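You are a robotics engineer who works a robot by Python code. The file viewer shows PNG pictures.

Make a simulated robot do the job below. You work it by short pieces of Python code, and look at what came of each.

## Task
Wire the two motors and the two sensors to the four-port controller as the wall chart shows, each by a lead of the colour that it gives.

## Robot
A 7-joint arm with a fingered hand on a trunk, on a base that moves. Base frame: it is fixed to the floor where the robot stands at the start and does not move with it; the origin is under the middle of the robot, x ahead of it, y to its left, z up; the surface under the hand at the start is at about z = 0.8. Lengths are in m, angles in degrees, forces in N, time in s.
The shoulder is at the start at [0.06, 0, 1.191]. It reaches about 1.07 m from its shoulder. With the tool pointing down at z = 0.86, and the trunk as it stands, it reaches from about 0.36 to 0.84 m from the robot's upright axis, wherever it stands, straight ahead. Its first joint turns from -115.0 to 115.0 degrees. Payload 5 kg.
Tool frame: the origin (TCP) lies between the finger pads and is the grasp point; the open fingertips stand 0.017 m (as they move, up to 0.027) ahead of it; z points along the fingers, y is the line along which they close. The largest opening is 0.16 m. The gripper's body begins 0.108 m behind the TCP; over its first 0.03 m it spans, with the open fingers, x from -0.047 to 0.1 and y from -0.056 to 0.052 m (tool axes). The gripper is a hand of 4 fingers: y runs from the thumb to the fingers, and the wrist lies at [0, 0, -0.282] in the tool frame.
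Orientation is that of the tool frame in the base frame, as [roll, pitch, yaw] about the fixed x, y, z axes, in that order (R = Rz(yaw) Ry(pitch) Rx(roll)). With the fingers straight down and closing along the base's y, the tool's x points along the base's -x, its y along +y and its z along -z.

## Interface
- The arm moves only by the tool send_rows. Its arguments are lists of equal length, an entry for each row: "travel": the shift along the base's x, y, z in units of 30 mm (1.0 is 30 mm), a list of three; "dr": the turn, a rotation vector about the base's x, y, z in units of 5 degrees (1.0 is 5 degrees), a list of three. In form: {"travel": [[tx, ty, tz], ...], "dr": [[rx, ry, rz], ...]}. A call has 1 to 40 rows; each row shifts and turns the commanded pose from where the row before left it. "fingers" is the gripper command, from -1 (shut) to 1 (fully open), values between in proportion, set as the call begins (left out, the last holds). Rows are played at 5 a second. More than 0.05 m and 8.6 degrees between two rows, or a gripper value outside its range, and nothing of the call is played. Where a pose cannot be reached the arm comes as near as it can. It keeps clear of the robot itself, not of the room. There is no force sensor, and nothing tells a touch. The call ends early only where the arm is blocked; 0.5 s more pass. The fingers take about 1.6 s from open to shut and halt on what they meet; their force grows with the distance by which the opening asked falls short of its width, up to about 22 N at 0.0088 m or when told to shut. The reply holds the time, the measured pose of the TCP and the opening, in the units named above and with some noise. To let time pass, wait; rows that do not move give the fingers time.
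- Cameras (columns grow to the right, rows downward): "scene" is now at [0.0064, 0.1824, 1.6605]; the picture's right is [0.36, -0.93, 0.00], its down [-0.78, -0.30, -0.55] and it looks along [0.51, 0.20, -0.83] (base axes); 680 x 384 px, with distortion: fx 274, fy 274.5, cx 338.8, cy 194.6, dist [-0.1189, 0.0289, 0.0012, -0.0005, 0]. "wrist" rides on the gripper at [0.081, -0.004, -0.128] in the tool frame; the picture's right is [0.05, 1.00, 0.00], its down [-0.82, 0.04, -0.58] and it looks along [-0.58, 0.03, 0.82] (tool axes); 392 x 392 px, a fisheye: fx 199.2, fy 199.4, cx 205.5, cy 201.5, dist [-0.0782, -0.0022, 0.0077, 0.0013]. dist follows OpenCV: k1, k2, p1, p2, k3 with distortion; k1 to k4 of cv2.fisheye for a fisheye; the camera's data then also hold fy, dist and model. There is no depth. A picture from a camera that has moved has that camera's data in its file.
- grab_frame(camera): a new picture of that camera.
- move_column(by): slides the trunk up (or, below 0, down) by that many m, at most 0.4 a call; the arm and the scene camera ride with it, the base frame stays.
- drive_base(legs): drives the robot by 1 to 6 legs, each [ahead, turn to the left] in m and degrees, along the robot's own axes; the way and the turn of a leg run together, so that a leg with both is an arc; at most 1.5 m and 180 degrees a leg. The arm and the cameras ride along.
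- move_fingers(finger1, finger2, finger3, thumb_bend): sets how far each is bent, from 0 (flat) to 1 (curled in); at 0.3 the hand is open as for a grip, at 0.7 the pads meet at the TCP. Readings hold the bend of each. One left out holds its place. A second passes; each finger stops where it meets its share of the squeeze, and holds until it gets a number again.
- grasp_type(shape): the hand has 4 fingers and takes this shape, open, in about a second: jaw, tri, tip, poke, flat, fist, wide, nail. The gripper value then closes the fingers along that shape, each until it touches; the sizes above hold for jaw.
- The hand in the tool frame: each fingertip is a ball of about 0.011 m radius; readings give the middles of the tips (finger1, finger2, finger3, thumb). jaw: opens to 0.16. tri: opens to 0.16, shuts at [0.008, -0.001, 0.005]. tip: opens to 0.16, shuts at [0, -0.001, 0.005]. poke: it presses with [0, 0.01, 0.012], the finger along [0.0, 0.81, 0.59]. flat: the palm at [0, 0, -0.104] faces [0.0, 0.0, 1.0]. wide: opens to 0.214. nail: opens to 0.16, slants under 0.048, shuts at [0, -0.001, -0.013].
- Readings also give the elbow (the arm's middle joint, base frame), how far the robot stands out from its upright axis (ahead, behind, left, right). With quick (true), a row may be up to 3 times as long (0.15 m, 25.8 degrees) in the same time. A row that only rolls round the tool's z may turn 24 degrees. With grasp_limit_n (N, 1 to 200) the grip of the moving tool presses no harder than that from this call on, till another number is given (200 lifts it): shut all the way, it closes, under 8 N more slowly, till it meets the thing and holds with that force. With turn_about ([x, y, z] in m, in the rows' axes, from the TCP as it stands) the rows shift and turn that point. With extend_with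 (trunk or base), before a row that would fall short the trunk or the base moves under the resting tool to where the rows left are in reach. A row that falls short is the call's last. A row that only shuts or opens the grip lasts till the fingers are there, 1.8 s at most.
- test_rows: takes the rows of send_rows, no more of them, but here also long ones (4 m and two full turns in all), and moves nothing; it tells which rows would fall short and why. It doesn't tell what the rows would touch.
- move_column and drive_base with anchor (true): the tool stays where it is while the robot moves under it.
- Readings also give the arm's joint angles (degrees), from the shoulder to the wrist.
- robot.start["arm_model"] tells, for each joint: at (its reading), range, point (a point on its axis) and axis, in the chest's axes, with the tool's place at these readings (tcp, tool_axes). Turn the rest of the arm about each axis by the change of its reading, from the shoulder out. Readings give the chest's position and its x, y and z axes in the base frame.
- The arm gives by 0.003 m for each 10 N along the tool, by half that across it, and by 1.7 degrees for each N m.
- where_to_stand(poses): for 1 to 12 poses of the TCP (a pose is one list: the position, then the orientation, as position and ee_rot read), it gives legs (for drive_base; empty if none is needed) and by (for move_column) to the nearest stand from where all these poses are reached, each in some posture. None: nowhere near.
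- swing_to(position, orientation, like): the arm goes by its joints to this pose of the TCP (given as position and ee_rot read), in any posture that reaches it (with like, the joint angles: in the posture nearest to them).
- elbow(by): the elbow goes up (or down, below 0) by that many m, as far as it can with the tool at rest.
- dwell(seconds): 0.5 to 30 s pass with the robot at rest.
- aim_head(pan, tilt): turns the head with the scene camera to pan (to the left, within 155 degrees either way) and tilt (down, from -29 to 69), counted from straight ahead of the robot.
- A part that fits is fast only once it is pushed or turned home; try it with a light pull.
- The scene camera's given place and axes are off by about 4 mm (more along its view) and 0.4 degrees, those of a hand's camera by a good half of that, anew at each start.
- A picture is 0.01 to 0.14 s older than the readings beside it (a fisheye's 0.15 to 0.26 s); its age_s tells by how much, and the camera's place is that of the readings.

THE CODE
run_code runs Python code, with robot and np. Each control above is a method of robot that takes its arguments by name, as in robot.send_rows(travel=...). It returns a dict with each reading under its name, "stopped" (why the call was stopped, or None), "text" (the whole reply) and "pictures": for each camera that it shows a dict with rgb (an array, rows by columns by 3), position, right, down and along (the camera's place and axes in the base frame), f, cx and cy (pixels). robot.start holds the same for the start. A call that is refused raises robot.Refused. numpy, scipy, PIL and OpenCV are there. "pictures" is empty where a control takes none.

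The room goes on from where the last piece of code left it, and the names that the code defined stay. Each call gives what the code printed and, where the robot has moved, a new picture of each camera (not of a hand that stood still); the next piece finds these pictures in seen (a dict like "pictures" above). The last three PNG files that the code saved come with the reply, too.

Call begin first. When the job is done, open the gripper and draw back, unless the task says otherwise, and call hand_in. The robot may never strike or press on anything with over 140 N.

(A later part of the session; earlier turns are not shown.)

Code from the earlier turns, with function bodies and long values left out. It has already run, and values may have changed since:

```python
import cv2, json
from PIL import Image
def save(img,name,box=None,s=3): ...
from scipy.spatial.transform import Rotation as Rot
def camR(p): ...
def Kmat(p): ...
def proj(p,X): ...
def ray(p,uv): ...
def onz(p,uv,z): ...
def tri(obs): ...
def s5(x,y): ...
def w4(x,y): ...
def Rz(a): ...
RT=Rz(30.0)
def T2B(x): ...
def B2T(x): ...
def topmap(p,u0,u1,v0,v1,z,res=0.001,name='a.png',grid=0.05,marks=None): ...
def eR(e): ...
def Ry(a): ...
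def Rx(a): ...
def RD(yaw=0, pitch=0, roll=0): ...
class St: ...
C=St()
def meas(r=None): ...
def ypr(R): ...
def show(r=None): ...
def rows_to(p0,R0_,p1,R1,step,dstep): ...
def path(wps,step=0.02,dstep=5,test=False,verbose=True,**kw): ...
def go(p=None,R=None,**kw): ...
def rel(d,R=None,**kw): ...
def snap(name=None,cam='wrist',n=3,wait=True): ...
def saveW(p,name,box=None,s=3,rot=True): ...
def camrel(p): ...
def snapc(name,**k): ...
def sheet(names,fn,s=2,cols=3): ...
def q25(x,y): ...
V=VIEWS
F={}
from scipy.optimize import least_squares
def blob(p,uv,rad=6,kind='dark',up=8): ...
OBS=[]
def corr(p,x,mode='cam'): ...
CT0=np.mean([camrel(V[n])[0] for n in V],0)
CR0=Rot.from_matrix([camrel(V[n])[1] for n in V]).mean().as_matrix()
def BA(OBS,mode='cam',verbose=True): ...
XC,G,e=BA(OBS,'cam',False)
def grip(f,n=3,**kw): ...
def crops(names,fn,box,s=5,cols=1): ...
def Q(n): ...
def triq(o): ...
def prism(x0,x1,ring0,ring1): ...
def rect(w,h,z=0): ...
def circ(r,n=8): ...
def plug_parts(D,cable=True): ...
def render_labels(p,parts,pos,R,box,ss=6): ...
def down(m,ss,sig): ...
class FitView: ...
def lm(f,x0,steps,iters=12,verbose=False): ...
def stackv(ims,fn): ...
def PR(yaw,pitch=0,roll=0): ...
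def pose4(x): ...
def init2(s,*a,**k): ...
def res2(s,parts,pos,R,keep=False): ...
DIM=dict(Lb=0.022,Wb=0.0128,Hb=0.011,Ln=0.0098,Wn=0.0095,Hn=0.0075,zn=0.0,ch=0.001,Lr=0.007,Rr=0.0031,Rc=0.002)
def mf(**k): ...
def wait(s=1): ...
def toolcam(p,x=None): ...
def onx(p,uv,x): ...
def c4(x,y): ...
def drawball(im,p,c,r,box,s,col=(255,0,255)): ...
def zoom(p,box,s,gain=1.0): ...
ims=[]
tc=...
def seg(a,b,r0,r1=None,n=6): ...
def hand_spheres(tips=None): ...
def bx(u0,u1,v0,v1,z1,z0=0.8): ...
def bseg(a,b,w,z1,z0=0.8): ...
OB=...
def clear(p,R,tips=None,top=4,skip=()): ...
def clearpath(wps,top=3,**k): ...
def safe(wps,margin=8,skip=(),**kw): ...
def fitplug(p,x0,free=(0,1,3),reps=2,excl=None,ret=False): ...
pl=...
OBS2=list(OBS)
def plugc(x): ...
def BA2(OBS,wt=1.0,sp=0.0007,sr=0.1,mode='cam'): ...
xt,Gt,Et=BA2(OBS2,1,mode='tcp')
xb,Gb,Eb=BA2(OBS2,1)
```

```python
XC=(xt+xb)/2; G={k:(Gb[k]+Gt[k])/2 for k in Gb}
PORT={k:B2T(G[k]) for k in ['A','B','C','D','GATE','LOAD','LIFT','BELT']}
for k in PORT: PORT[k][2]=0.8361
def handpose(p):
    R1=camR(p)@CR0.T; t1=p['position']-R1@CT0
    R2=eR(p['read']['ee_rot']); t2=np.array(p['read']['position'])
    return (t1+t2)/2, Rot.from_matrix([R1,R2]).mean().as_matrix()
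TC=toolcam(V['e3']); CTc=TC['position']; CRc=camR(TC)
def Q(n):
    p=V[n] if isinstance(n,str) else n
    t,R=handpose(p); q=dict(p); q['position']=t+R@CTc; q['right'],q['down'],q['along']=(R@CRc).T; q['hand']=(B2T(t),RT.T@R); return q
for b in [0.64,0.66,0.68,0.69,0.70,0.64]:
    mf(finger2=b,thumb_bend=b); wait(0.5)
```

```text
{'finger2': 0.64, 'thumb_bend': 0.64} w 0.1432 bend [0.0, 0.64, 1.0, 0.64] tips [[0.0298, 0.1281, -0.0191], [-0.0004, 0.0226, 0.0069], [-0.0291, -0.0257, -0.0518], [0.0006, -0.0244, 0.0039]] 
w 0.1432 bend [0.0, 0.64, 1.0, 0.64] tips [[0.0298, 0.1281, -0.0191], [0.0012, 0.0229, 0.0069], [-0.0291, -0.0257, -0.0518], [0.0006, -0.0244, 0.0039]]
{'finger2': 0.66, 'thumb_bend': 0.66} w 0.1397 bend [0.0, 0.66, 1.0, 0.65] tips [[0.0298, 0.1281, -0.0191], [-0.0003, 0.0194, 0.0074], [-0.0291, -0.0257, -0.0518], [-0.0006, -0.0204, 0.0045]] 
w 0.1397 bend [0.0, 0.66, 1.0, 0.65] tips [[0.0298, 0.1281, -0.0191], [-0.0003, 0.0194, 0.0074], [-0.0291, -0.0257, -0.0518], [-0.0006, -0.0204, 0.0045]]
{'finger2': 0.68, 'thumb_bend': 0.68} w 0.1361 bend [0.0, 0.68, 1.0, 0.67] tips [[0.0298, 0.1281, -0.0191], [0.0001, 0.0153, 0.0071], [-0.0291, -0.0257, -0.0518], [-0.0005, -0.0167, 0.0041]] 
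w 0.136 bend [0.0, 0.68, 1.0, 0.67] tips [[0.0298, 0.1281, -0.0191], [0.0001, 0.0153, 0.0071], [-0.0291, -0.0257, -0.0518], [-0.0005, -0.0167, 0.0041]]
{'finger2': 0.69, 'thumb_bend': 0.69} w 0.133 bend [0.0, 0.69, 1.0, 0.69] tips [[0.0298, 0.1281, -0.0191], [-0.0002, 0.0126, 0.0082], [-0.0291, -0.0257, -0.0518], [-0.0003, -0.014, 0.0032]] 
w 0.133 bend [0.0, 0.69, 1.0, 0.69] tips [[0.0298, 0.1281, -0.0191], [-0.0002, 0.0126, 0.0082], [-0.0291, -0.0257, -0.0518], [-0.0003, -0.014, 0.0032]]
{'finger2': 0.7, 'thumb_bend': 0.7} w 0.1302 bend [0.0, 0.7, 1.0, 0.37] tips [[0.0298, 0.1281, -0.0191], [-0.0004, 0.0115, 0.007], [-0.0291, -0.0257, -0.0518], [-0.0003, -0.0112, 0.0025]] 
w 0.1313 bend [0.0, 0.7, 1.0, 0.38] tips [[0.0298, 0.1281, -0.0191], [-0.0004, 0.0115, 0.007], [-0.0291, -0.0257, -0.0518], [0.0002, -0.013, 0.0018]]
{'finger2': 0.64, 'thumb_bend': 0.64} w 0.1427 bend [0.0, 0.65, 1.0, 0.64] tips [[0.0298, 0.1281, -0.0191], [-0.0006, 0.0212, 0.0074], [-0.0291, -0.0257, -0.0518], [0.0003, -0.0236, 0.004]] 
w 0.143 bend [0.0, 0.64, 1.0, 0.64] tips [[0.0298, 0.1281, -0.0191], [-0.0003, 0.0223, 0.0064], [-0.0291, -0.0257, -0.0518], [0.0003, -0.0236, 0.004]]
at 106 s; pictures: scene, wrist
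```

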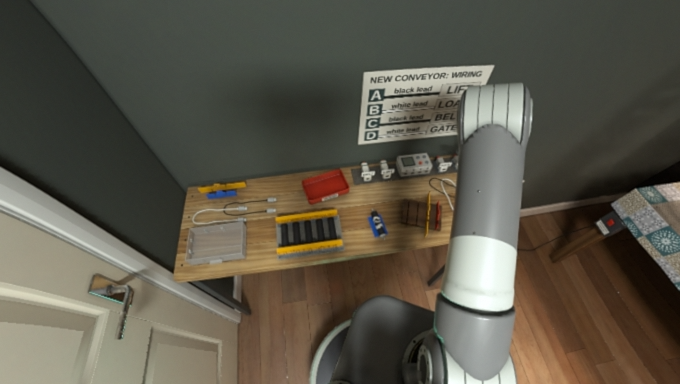

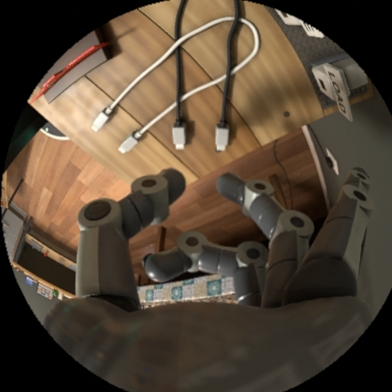

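```python
PIN=np.array([0,-0.0005,0.0055]); TP=15
def tcp_for(pinch,R): return np.array(pinch)-R@PIN
def pinch_cmd(): return B2T(C.p)+RT.T@C.R@PIN
def pinch_of(q): t,R=q['hand']; return t+R@PIN
def overlay(q,x,box=(150,140,270,250),s=8,gain=None,extra=None):
    box=np.array(box); sub=q['rgb'][box[1]:box[3],box[0]:box[2]]
    im=zoom(q,box,s,gain or min(2.5,215/np.percentile(sub,98))); im0=im.copy()
    if x is not None:
        x=np.array(list(x)+[0]*(6-len(x)),float)
        l=render_labels(q,plug_parts(DIM),T2B(x[:3]),RT@PR(*x[3:6]),box,s)
        e=(l!=np.roll(l,1,0))|(l!=np.roll(l,1,1)); im[e]=(255,0,255)
    if extra is not None:
        for poly in extra:
            uv=(proj(q,T2B(poly))-box[:2]+.5)*s-.5
            cv2.polylines(im,[np.round(uv*16).astype(np.int32)],True,(0,255,255),1,cv2.LINE_AA,4)
    return np.hstack([im0,im])
NF=[0]
def out(im):
    NF[0]+=1; fn='o%03d.png'%NF[0]; Image.fromarray(im).save(fn); return fn
def look(name=None):
    name=name or 'v%d'%len(V); snapc(name); return Q(name)
def grip_point(x,gx): return np.array(x[:3])+PR(x[3])@[gx,0,0]
x=pl['K2']=[0.5520,-0.4510,0.8056,-129.2]
R=RD(x[3],TP); g=grip_point(x,-0.013); g[2]=0.832
safe([(tcp_for(g+[0,0,0.02],R),R),(tcp_for(g,R),R,0.008)])
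q=look(); x,rms,fv=fitplug(q,x); print(x,rms,'pinch',pinch_of(q),'cmd',pinch_cmd())
out(overlay(q,x,(140,110,270,230)))
```

```text
clear [(11.7, 'f1', 'LOADlab'), (21.2, 'f2tip', 'table')]
t 107.5 uvz [ 0.5609 -0.4422  0.8353] ypr [-129.2   14.9    0. ] cmd [ 0.5615 -0.4401  0.8373] w 0.143 J [-13.3, 62.2, -26.1, 75.8, -3.9, 55.7, -13.2] stop None
[   0.5524   -0.4517    0.8056 -129.0282    0.        0.    ] 11.699832783030393 pinch [ 0.5594 -0.4424  0.8311] cmd [ 0.5602 -0.4409  0.832 ]
at 108 s; pictures: scene, wrist
```

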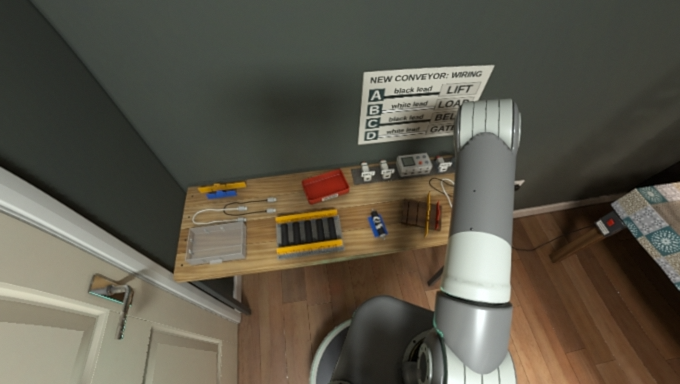

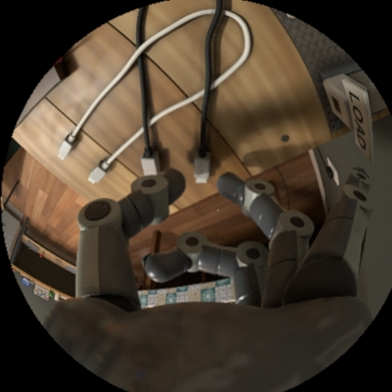

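```python
def out(im):
    NF[0]+=1; fn='o%03d.png'%NF[0]
    s=min(1,1900/max(im.shape[:2]))
    if s<1: im=cv2.resize(im,None,fx=s,fy=s,interpolation=cv2.INTER_AREA)
    Image.fromarray(im).save(fn); return fn
out(overlay(q,x,(150,130,260,220),7))
g=grip_point(x,-0.013); off=pinch_of(q)-pinch_cmd(); g[2]=0.8110
R=RD(x[3],TP); print(clear(tcp_for(g,R),R))
go(tcp_for(g-off,R),R,step=0.005)
q=look(); print('pinch',pinch_of(q),'want',g,C.last['fingertips'])
x2,rms,fv=fitplug(q,x); print(x2,rms)
out(overlay(q,x2,(150,140,260,230),7))
```

```text
[(0.2, 'f2tip', 'table'), (0.4, 'thtip', 'table'), (5.7, 'f2', 'table'), (6.8, 'th', 'table')]
t 109.5 uvz [ 0.5618 -0.4403  0.8193] ypr [-129.4   15.    -0.3] cmd [ 0.5626 -0.4394  0.8172] w 0.1431 J [-13.0, 64.0, -25.6, 74.7, -3.5, 55.0, -12.7] stop None
pinch [ 0.5601 -0.441   0.8145] want [ 0.5605 -0.4416  0.811 ] [[0.0298, 0.1281, -0.0191], [0.0001, 0.0232, 0.0058], [-0.0291, -0.0257, -0.0518], [0.0003, -0.0236, 0.004]]
[   0.5528   -0.4509    0.8056 -128.8068    0.        0.    ] 15.339572543447357
at 110 s; pictures: scene, wrist, o002.png, o003.png
```

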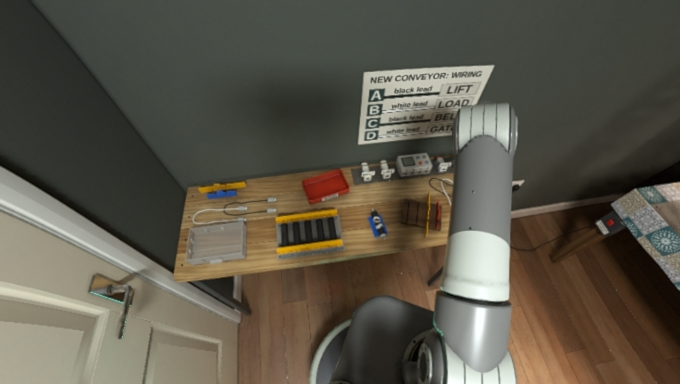

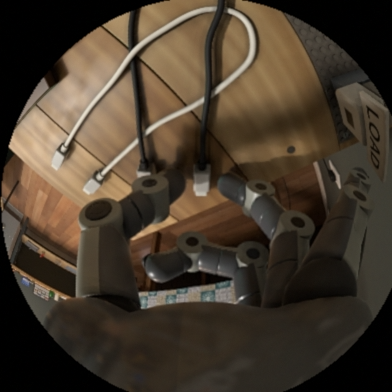

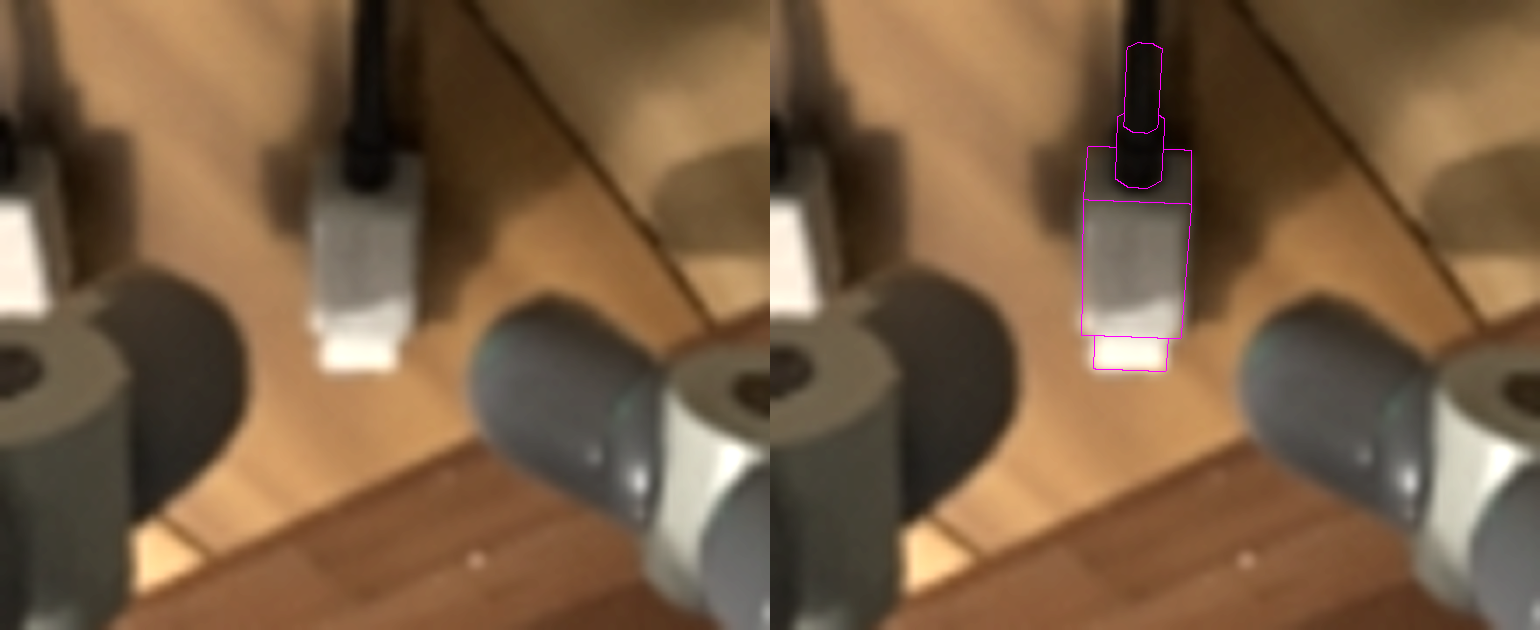

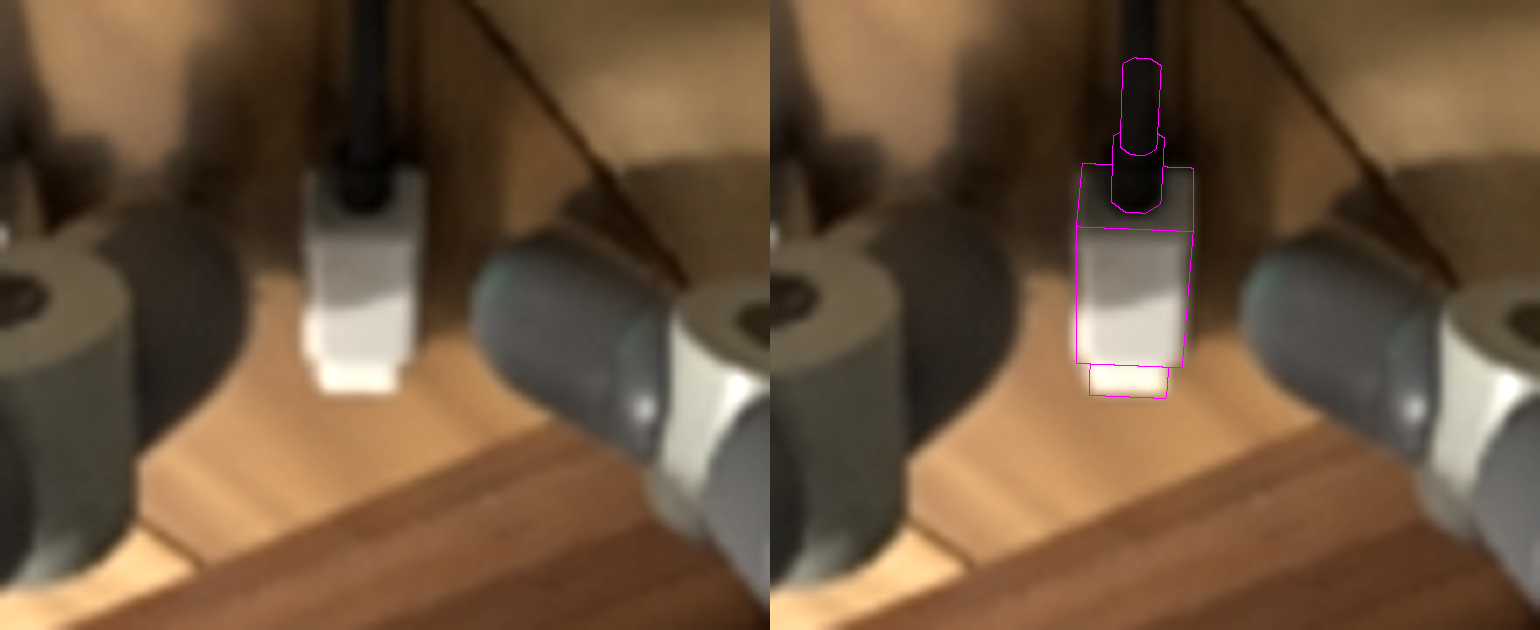

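```python
for i in range(2):
    rel([0,0,-0.0015],verbose=False); q=look(); print('pinch',pinch_of(q),'cmd',pinch_cmd(),ypr(q['hand'][1]),C.last['fingertips'][1],C.last['fingertips'][3],C.last['fingertips'][0])
    print('  cam z',q['position'][2], fitplug(q,x2,reps=1)[0][:4])
out(overlay(q,x2,(150,140,260,230),7))
```

```text
pinch [ 0.56   -0.4409  0.8144] cmd [ 0.5613 -0.4402  0.8104] [-129.0935   15.098    -0.44  ] [0.0001, 0.0232, 0.0058] [0.0003, -0.0236, 0.004] [0.0298, 0.1281, -0.0191]
  cam z 0.9236876277495765 [   0.5527   -0.4508    0.8056 -128.9252]
pinch [ 0.5599 -0.4408  0.8142] cmd [ 0.5613 -0.4402  0.8089] [-129.0976   15.0986   -0.5417] [0.0004, 0.022, 0.006] [0.0003, -0.0236, 0.004] [0.0298, 0.1281, -0.0191]
  cam z 0.9235375919443057 [   0.5527   -0.4506    0.8056 -129.1493]
at 112 s; pictures: scene, wrist, o004.png
```

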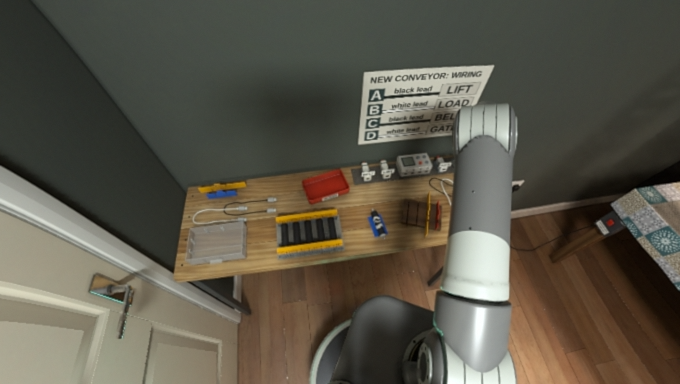

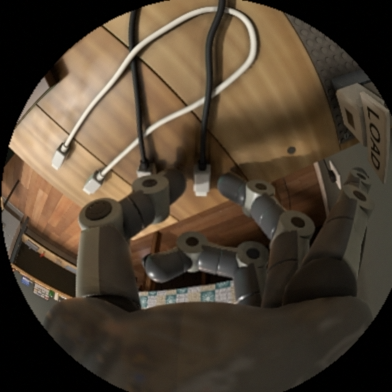

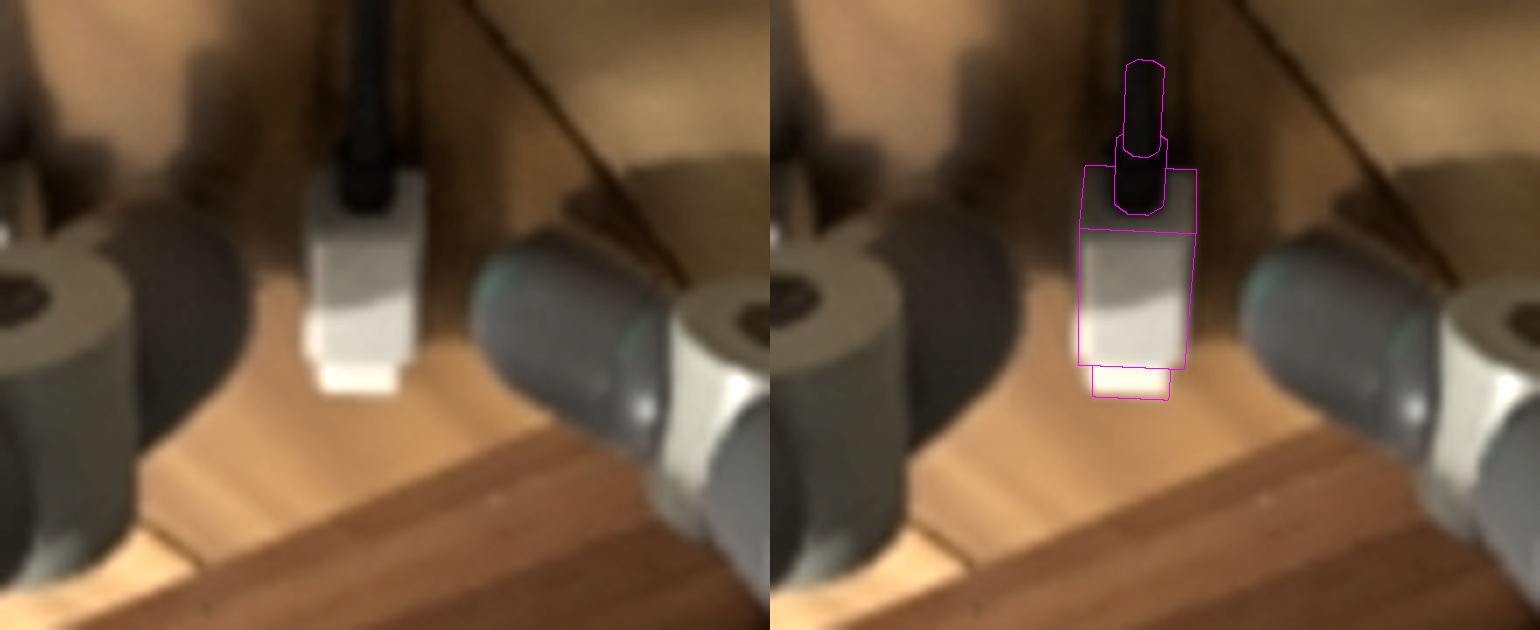

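```python
rel([0,0,0.0045],verbose=False)
q0=look(); print('pinch',pinch_of(q0),'cmd',pinch_cmd())
mf(finger2=0.75,thumb_bend=0.75); wait(1)
q1=look(); print('pinch',pinch_of(q1))
rel([0,0,0.02],step=0.004)
q2=look(); print('pinch',pinch_of(q2),C.last['fingertips'],C.last['bend'])
out(np.hstack([zoom(k,(160,140,250,230),7,1.5) for k in(q0,q1,q2)]))
```

```text
pinch [ 0.5592 -0.4403  0.8151] cmd [ 0.5613 -0.4402  0.8134]
{'finger2': 0.75, 'thumb_bend': 0.75} w 0.1366 bend [0.0, 0.7, 1.0, 0.66] tips [[0.0298, 0.1281, -0.0191], [-0.0002, 0.0132, 0.003], [-0.0291, -0.0257, -0.0518], [-0.0001, -0.0179, 0.0034]] 
w 0.1367 bend [0.0, 0.7, 1.0, 0.66] tips [[0.0298, 0.1281, -0.0191], [-0.0002, 0.0132, 0.003], [-0.0291, -0.0257, -0.0518], [-0.0001, -0.0179, 0.0034]]
pinch [ 0.5585 -0.4399  0.8147]
t 116.8 uvz [ 0.5597 -0.4405  0.8378] ypr [-129.2   15.     0. ] cmd [ 0.5626 -0.4394  0.8387] w 0.131 J [-13.4, 61.8, -25.9, 76.2, -4.0, 55.5, -13.0] stop None
pinch [ 0.5585 -0.4409  0.8321] [[0.0298, 0.1281, -0.0191], [-0.0003, 0.0092, 0.0017], [-0.0291, -0.0257, -0.0518], [-0.0001, -0.013, 0.0006]] [0.0, 0.72, 1.0, 0.38]
at 117 s; pictures: scene, wrist, o005.png
```

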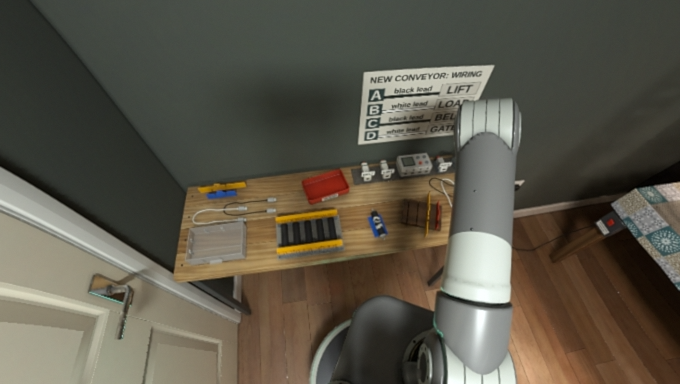

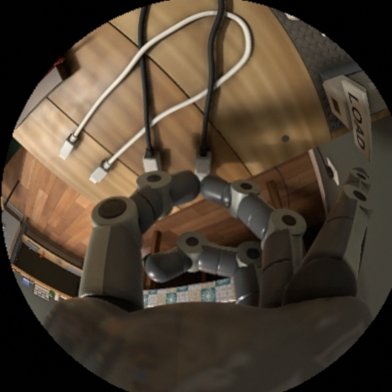

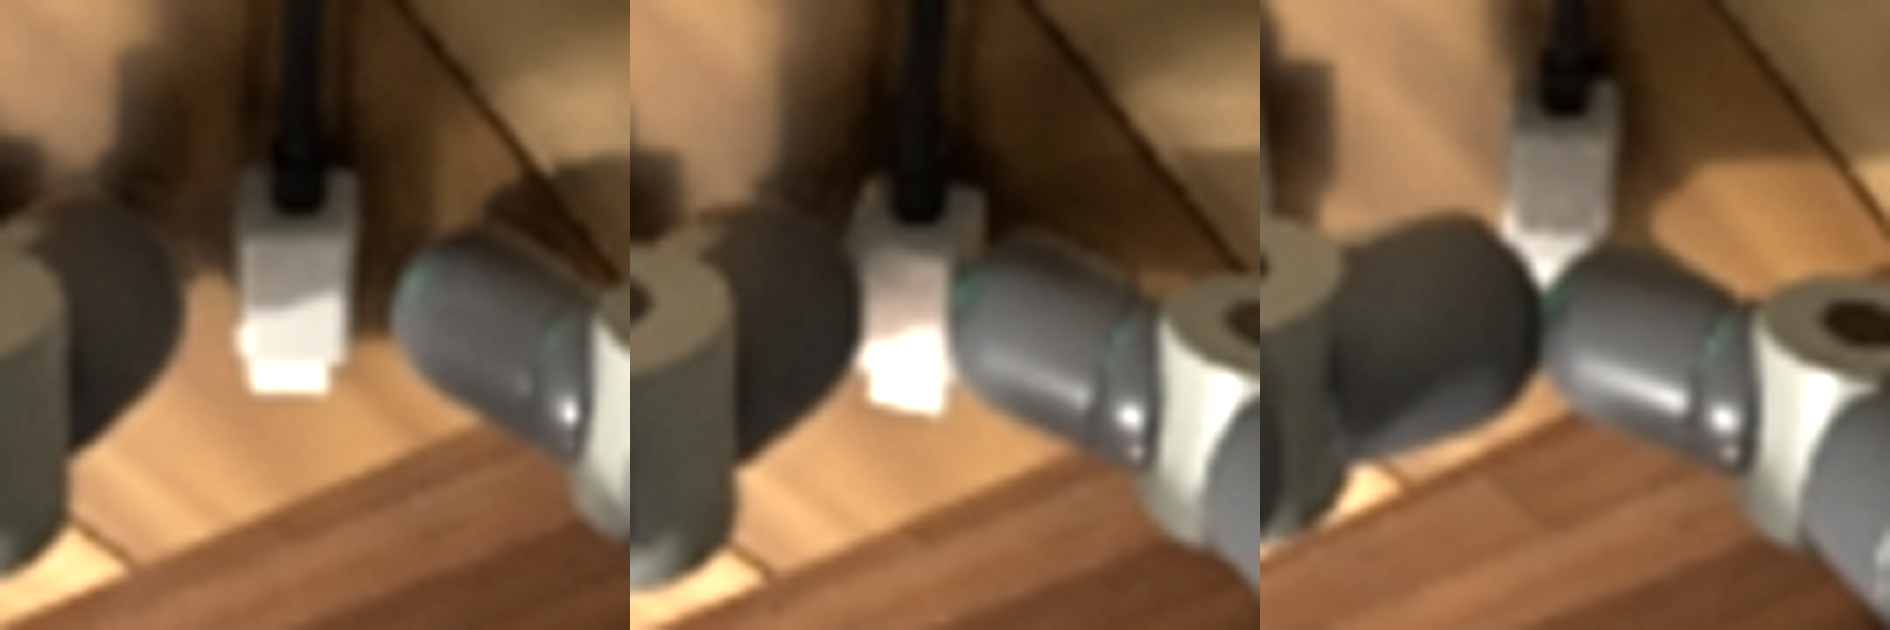

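```python
safe([([0.545,-0.43,0.91],RD(-129,0))])
C.last=robot.grasp_type(shape='nail')
grip(-0.65,8,grasp_limit_n=200); wait(1)
snapc('n1')
mf(finger3=1.0,finger1=0)
for i in range(4): wait(3)
snapc('n2')
b=C.last['bend']
for d in [0.02,0.04,0.06,0.1]:
    mf(finger2=min(1,b[1]+d),thumb_bend=b[3]+d); wait(0.5)
snapc('n3')
crops(['n1','n2','n3'],'a.png',(60,150,380,280),4)
```

```text
clear [(16.8, 'f1', 'LOADlab'), (33.6, 'f1', 'LOAD')]
t 118.7 uvz [ 0.5431 -0.4302  0.9077] ypr [-129.2   -0.2   -0.2] cmd [ 0.545 -0.43   0.91 ] w 0.1311 J [-3.3, 49.5, -18.9, 83.7, 3.2, 58.6, -28.2] stop None
f -0.65 w 0.0295 bend [0.01, 0.68, 0.02, 0.53] tips [[0.0297, 0.1243, -0.0149], [0.0001, 0.0243, -0.0114], [-0.0296, 0.1245, -0.0147], [0.0007, -0.0272, -0.0136]] 
w 0.0295 bend [0.01, 0.68, 0.02, 0.53] tips [[0.0297, 0.1243, -0.0149], [0.0001, 0.0243, -0.0114], [-0.0296, 0.1245, -0.0147], [0.0007, -0.0272, -0.0136]]
{'finger3': 1.0, 'finger1': 0} w 0.1418 bend [0.0, 0.68, 0.32, 0.53] tips [[0.0297, 0.1264, -0.0168], [0.0001, 0.0243, -0.0114], [-0.0297, 0.0848, 0.009], [0.0007, -0.0272, -0.0136]] 
w 0.1418 bend [0.0, 0.68, 0.82, 0.46] tips [[0.0297, 0.1264, -0.0168], [0.0001, 0.0243, -0.0114], [-0.03, -0.0173, -0.0094], [0.0007, -0.0272, -0.0136]]
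w 0.1418 bend [0.0, 0.68, 0.98, 0.46] tips [[0.0297, 0.1264, -0.0168], [0.0001, 0.0243, -0.0114], [-0.0289, -0.0261, -0.048], [0.0007, -0.0272, -0.0136]]
w 0.1413 bend [0.0, 0.68, 1.0, 0.51] tips [[0.0297, 0.1264, -0.0168], [0.0001, 0.0243, -0.0114], [-0.0305, -0.0252, -0.0531], [0.0001, -0.0272, -0.0144]]
w 0.1416 bend [0.0, 0.68, 1.0, 0.96] tips [[0.0297, 0.1264, -0.0168], [0.0001, 0.0243, -0.0114], [-0.0305, -0.0252, -0.0531], [0.0007, -0.0267, -0.0137]]
{'finger2': 0.7000000000000001, 'thumb_bend': 0.53} w 0.1621 bend [0.0, 0.73, 1.0, 0.53] tips [[0.0297, 0.1264, -0.0168], [0.0009, 0.0086, -0.0061], [-0.0305, -0.0252, -0.0531], [-0.0005, -0.0461, 0.0045]] 
w 0.1622 bend [0.0, 0.75, 1.0, 0.53] tips [[0.0297, 0.1264, -0.0168], [0.0002, 0.0013, -0.0044], [-0.0305, -0.0252, -0.0531], [-0.0005, -0.0461, 0.0045]]
{'finger2': 0.7200000000000001, 'thumb_bend': 0.55} w 0.1587 bend [0.0, 0.72, 1.0, 0.55] tips [[0.0297, 0.1264, -0.0168], [0.0003, 0.0054, 0.0028], [-0.0305, -0.0252, -0.0531], [-0.0003, -0.0426, 0.0039]] 
w 0.1587 bend [0.0, 0.72, 1.0, 0.55] tips [[0.0297, 0.1264, -0.0168], [0.0002, 0.0062, 0.0042], [-0.0305, -0.0252, -0.0531], [-0.0003, -0.0426, 0.0039]]
{'finger2': 0.74, 'thumb_bend': 0.5700000000000001} w 0.1575 bend [0.0, 0.74, 1.0, 0.55] tips [[0.0297, 0.1264, -0.0168], [0.0, 0.0024, 0.0008], [-0.0305, -0.0252, -0.0531], [-0.0002, -0.0412, 0.0045]] 
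w 0.1574 bend [0.0, 0.74, 1.0, 0.55] tips [[0.0297, 0.1264, -0.0168], [0.0, 0.0024, 0.0008], [-0.0305, -0.0252, -0.0531], [-0.0002, -0.0412, 0.0045]]
{'finger2': 0.78, 'thumb_bend': 0.61} w 0.1426 bend [0.0, 0.78, 1.0, 0.4] tips [[0.0297, 0.1264, -0.0168], [0.0002, -0.0058, -0.0057], [-0.0305, -0.0252, -0.0531], [0.0003, -0.027, 0.0006]] 
w 0.142 bend [0.0, 0.78, 1.0, 0.42] tips [[0.0297, 0.1264, -0.0168], [0.0002, -0.0058, -0.0057], [-0.0305, -0.0252, -0.0531], [-0.0004, -0.0256, -0.0012]]
at 146 s; pictures: scene, wrist, a.png
```

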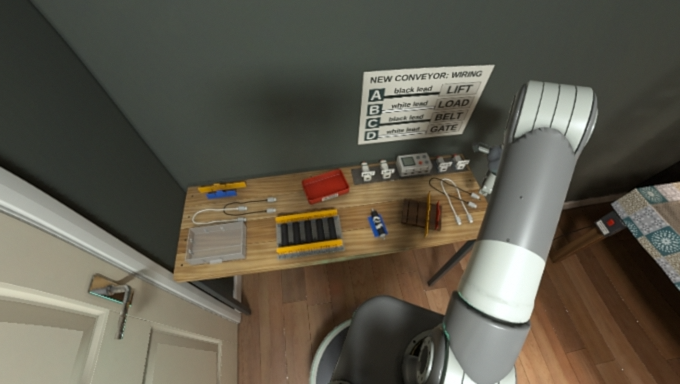

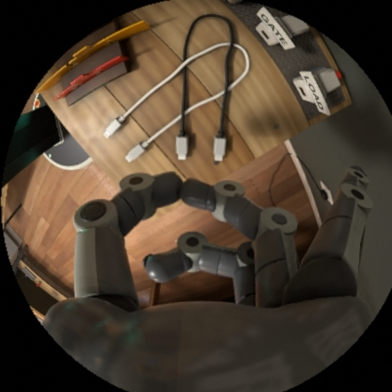

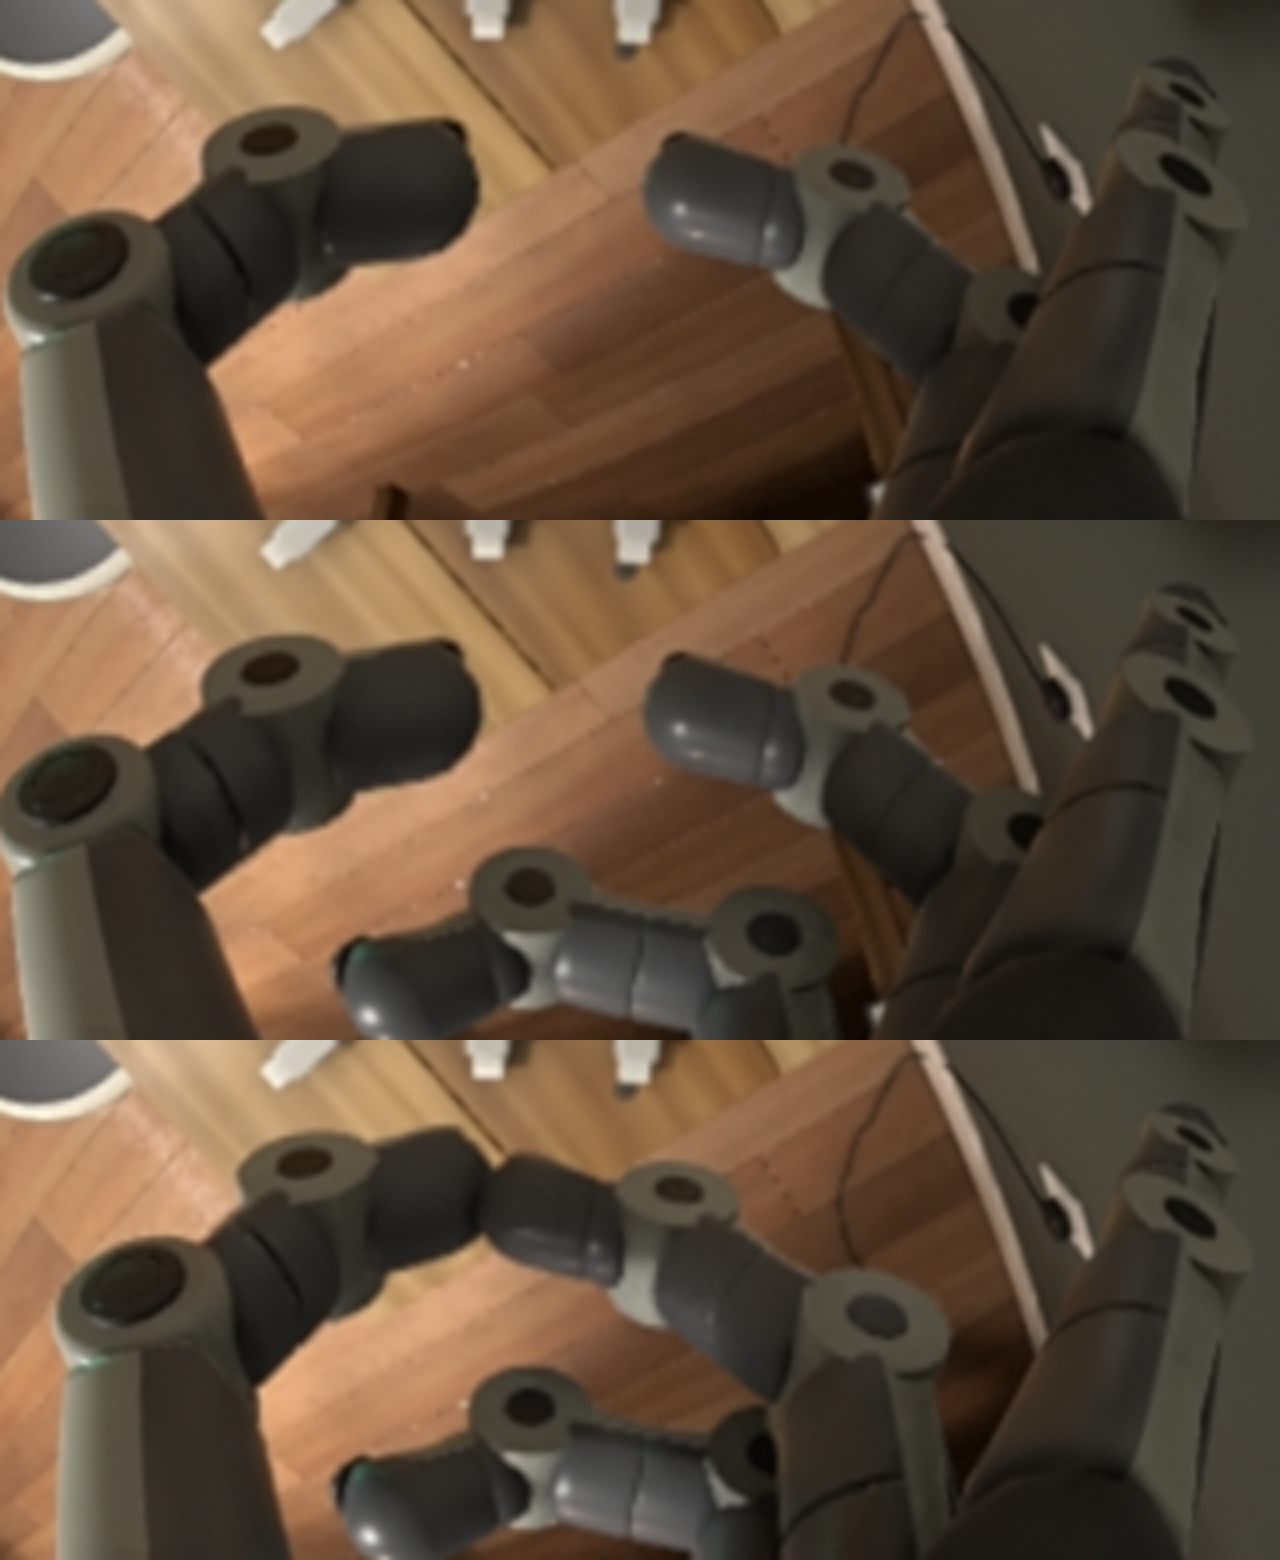

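```python
tc=toolcam(V['n1'])
def c4b(x,y): return (60+(x+.5)/4-.5,150+(y+.5)/4-.5)
for nm,uv,xs in [('thumb IP',c4b(270,140),[.013,.015]),('thumb MP',c4b(78,257),[.016]),('f2 DIP',c4b(851,175),[.011,.012]),('f2 PIP',c4b(1025,308),[.013])]:
    for x_ in xs: print(nm,onx(tc,uv,x_))
_hs_old=hand_spheres
def hand_spheres(tips=None):
    t=np.array(tips if tips is not None else C.last['fingertips']); H=_hs_old(t); f=t[1]; th=t[3]
    if f[2]<-0.006:
        H['f2tip']=[(f,0.010),(f+[0,-0.007,0.0105],0.001)]
        H['f2']=seg(f,f+[0,0.025,-0.005],0.010,0.010,4)[1:]+seg(f+[0,0.025,-0.005],[0,0.05+f[1],-0.05],0.011,0.014)+seg([0,0.05+f[1],-0.05],[0,0.045,-0.105],0.014)
    else: H['f2tip'].append((f+[0,0,0.013],0.001))
    if th[2]<-0.006:
        H['thtip']=[(th,0.012),(th+[0,0.009,0.0128],0.001)]
        H['th']=seg(th,th+[0,-0.025,-0.005],0.012,0.012,4)[1:]+seg(th+[0,-0.025,-0.005],[0,th[1]-0.048,-0.05],0.013,0.018)+seg([0,th[1]-0.048,-0.05],[0,-0.045,-0.11],0.018)
    else: H['thtip'].append((th+[0,-0.004,0.013],0.001))
    return H
C.last=robot.grasp_type(shape='nail'); wait(2)
grip(-0.68,10); wait(1)
PINN=np.array([0,-0.0005,0.0])   # nail edge level
def tcpn(pt,R): return np.array(pt)-R@PINN
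x=pl['K2']=[0.5526,-0.4512,0.8056,-129.0]
R=RD(x[3],0); g=grip_point(x,-0.0075); g[2]=0.8035
print(clear(tcpn(g,R),R,top=7))
```

```text
thumb IP [ 0.013  -0.0503 -0.02  ]
thumb IP [ 0.015  -0.0488 -0.0233]
thumb MP [ 0.016  -0.0691 -0.0573]
f2 DIP [ 0.011   0.0485 -0.0204]
f2 DIP [ 0.012   0.0478 -0.022 ]
f2 PIP [ 0.013   0.0666 -0.0567]
w 0.1587 bend [0.0, 0.3, 0.01, 0.3] tips [[0.0298, 0.1256, -0.015], [-0.0002, 0.0893, 0.006], [-0.0304, 0.125, -0.0149], [0.0002, -0.0927, 0.0035]]
f -0.68 w 0.0262 bend [0.01, 0.69, 0.05, 0.54] tips [[0.0298, 0.1256, -0.015], [0.0007, 0.0238, -0.0124], [-0.0305, 0.1192, -0.0095], [0.0003, -0.0259, -0.0143]] 
w 0.0262 bend [0.01, 0.69, 0.05, 0.54] tips [[0.0298, 0.1256, -0.015], [0.0007, 0.0238, -0.0124], [-0.0305, 0.1192, -0.0095], [0.0003, -0.0259, -0.0143]]
[(4.0, 'thtip', 'table'), (4.4, 'f2tip', 'table'), (7.5, 'th', 'table'), (7.6, 'f2', 'table'), (13.8, 'f1', 'table'), (16.7, 'f1', 'plate'), (29.2, 'f1', 'LOADlab')]
at 154 s; pictures: scene, wrist
```

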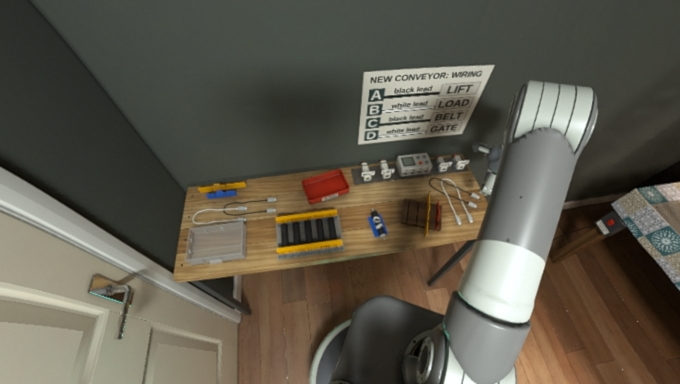

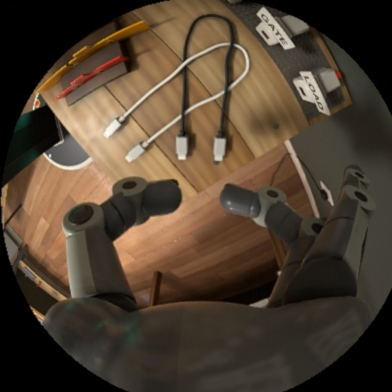

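```python
def nail_of(q): t,R=q['hand']; return t+R@PINN
def nail_cmd(): return B2T(C.p)+RT.T@C.R@PINN
g[2]=0.825
safe([(tcpn(g+[0,0,0.02],R),R),(tcpn(g,R),R,0.008)])
q=look(); x,rms,fv=fitplug(q,x); print(x,rms,'nail',nail_of(q),'cmd',nail_cmd())
off=nail_of(q)-nail_cmd()
g=grip_point(x,-0.0075); R=RD(x[3],0)
for z in [0.810,0.806,0.804,0.8025]:
    g[2]=z; go(tcpn(g-off,R),R,step=0.005,verbose=False); q=look(); print(z,nail_of(q),ypr(q['hand'][1]),C.last['fingertips'][1],C.last['fingertips'][3])
out(overlay(q,x,(130,130,280,240),6))
```

```text
clear [(25.5, 'thtip', 'table'), (25.9, 'f2tip', 'table')]
t 156.1 uvz [ 0.5566 -0.4483  0.8216] ypr [-129.2   -0.2   -0.2] cmd [ 0.5577 -0.4457  0.825 ] w 0.0262 J [-0.7, 60.2, -16.6, 76.6, 5.9, 54.0, -27.3] stop None
[   0.5523   -0.4499    0.8056 -129.7681    0.        0.    ] 6.676125884922853 nail [ 0.556  -0.4467  0.8223] cmd [ 0.5573 -0.4454  0.825 ]
0.81 [ 0.5583 -0.4443  0.8097] [-129.5622   -0.1388   -0.2394] [0.0002, 0.0239, -0.0119] [0.0003, -0.0259, -0.0143]
0.806 [ 0.5562 -0.4423  0.8061] [-129.5886   -0.1439   -0.3591] [0.0002, 0.0239, -0.0119] [-0.0003, -0.0248, -0.0146]
0.804 [ 0.5565 -0.4428  0.806 ] [-129.5413   -0.1462   -0.4545] [0.0002, 0.0239, -0.0119] [-0.0003, -0.0248, -0.0146]
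0.8025 [ 0.5578 -0.443   0.806 ] [-129.5816   -0.1069   -0.4578] [0.0002, 0.0239, -0.0119] [-0.0003, -0.0248, -0.0146]
at 162 s; pictures: scene, wrist, o006.png
```

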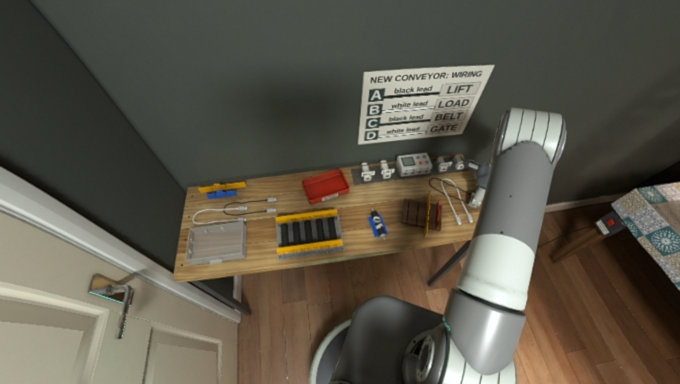

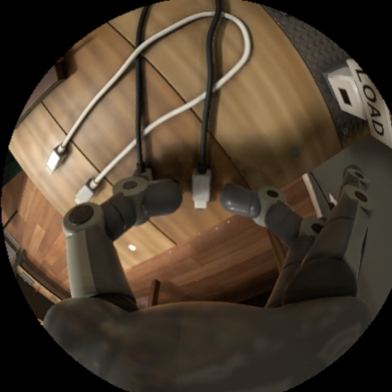

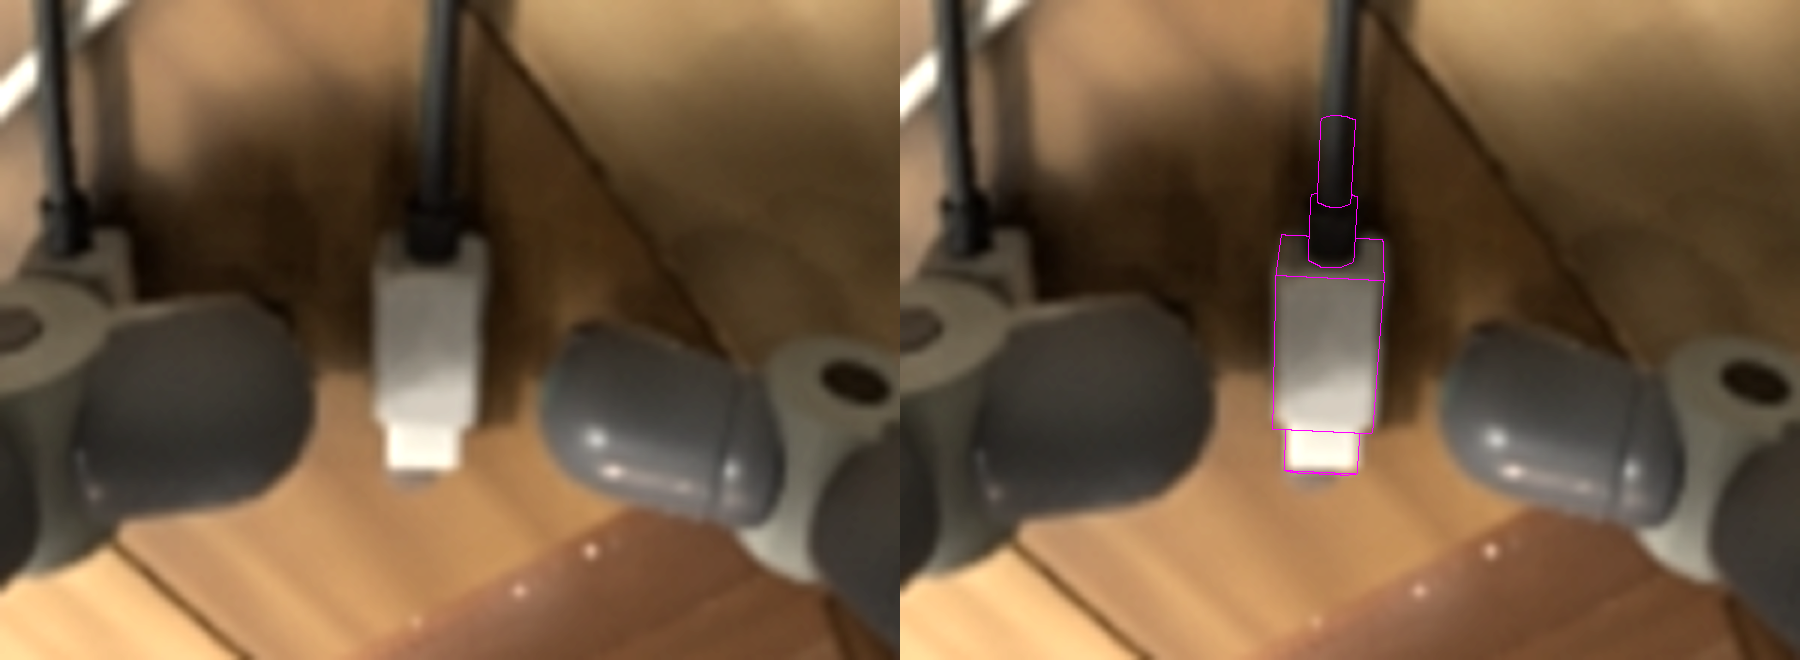

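```python
rel([0,0,0.003],verbose=False)
q0=look(); print(nail_of(q0))
grip(-0.92,6,grasp_limit_n=10)
q1=look(); print(nail_of(q1))
rel([0,0,0.02],step=0.004)
q2=look(); print(nail_of(q2),C.last['fingertips'],C.last['grip_width'])
out(np.hstack([zoom(k,(160,140,250,230),7,1.5) for k in(q0,q1,q2)]))
```

```text
[ 0.5575 -0.443   0.8064]
f -0.92 w 0.0065 bend [0.11, 0.74, 0.1, 0.58] tips [[0.0302, 0.1142, -0.0058], [0.0, 0.0128, -0.0115], [-0.0289, 0.1139, -0.0062], [0.0005, -0.018, -0.0147]] 
[ 0.5565 -0.4441  0.8067]
t 167.3 uvz [ 0.5578 -0.444   0.8258] ypr [-129.5   -0.1   -0.2] cmd [ 0.5588 -0.4431  0.8282] w 0.0061 J [-1.0, 59.7, -16.6, 77.0, 5.8, 54.0, -26.5] stop None
[ 0.5575 -0.444   0.8253] [[0.0298, 0.1248, -0.0144], [0.0005, 0.0143, -0.0113], [-0.0302, 0.1258, -0.0148], [0.0005, -0.0157, -0.0139]] 0.0061
at 168 s; pictures: scene, wrist, o007.png
```

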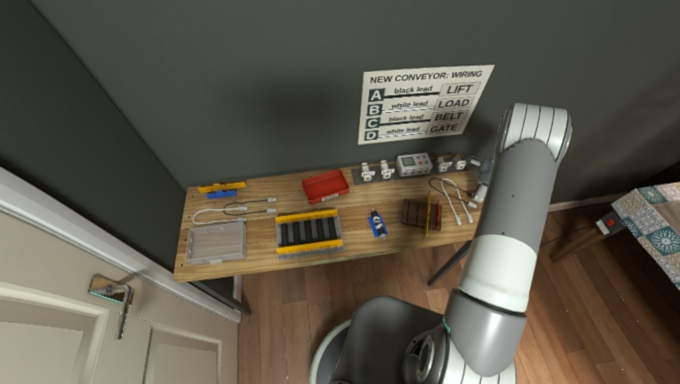

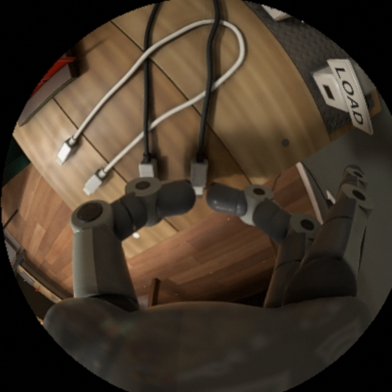

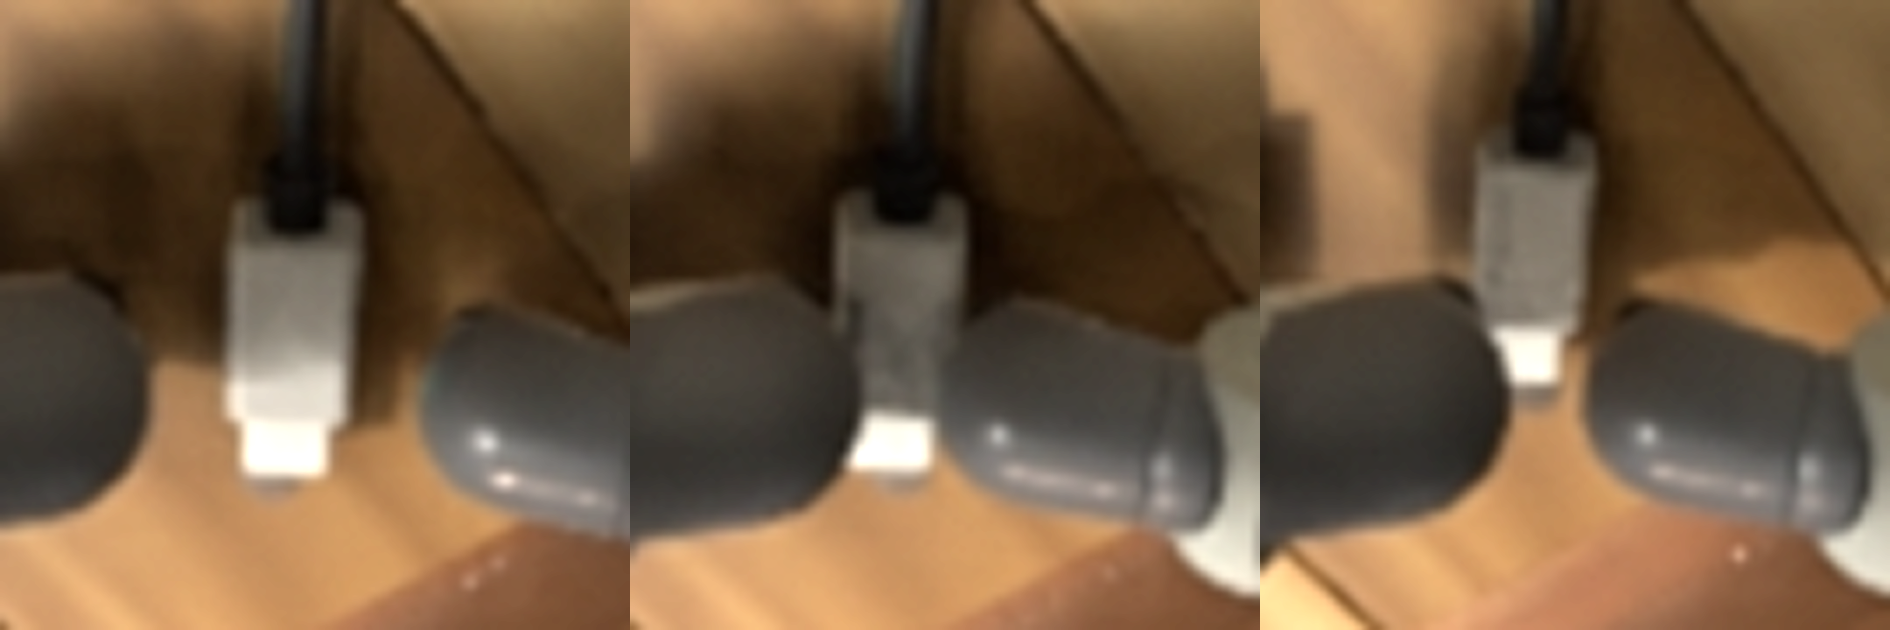

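```python
grip(-0.72,5)
q=look(); x,rms,fv=fitplug(q,x); print(x,rms)
off=nail_of(q)-nail_cmd(); print(off)
g=grip_point(x,-0.0085); g[2]=0.8050; R=RD(x[3],0)
go(tcpn(g-off,R),R,step=0.005,verbose=False); q0=look(); print(nail_of(q0),g)
grip(-1,6,grasp_limit_n=5)
q1=look(); print(nail_of(q1),C.last['fingertips'],C.last['grip_width'])
rel([0,0,0.02],step=0.005)
q2=look(); print(nail_of(q2),C.last['fingertips'],C.last['grip_width'])
out(np.hstack([zoom(k,(160,140,250,230),7,1.5) for k in(q0,q1,q2)]))
```

```text
f -0.72 w 0.0197 bend [0.01, 0.7, 0.02, 0.55] tips [[0.0298, 0.1248, -0.0144], [0.0002, 0.0223, -0.0114], [-0.0302, 0.1258, -0.0148], [0.0, -0.0242, -0.014]] 
[   0.5503   -0.4485    0.8056 -131.8529    0.        0.    ] 7.667665043163607
[-0.0009 -0.0012 -0.0029]
[ 0.554  -0.4407  0.8064] [ 0.5559 -0.4422  0.805 ]
f -1 w 0.0056 bend [0.16, 0.74, 0.23, 0.58] tips [[0.03, 0.1076, -0.0029], [0.0001, 0.0105, -0.0111], [-0.03, 0.0999, 0.0022], [-0.0001, -0.0179, -0.0142]] 
[ 0.5548 -0.4402  0.806 ] [[0.03, 0.1076, -0.0029], [0.0001, 0.0105, -0.0111], [-0.03, 0.0999, 0.0022], [-0.0001, -0.0179, -0.0142]] 0.0054
t 177.1 uvz [ 0.5555 -0.4418  0.8258] ypr [-131.8   -0.2   -0.1] cmd [ 0.5572 -0.4413  0.8279] w 0.0047 J [-1.4, 59.3, -16.9, 78.0, 6.5, 53.5, -24.5] stop None
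[ 0.5549 -0.4408  0.8253] [[0.0305, 0.1011, 0.0004], [-0.0002, 0.0114, -0.0119], [-0.03, 0.0999, 0.0022], [0.0003, -0.0167, -0.0132]] 0.0047
at 178 s; pictures: scene, wrist, o008.png
```

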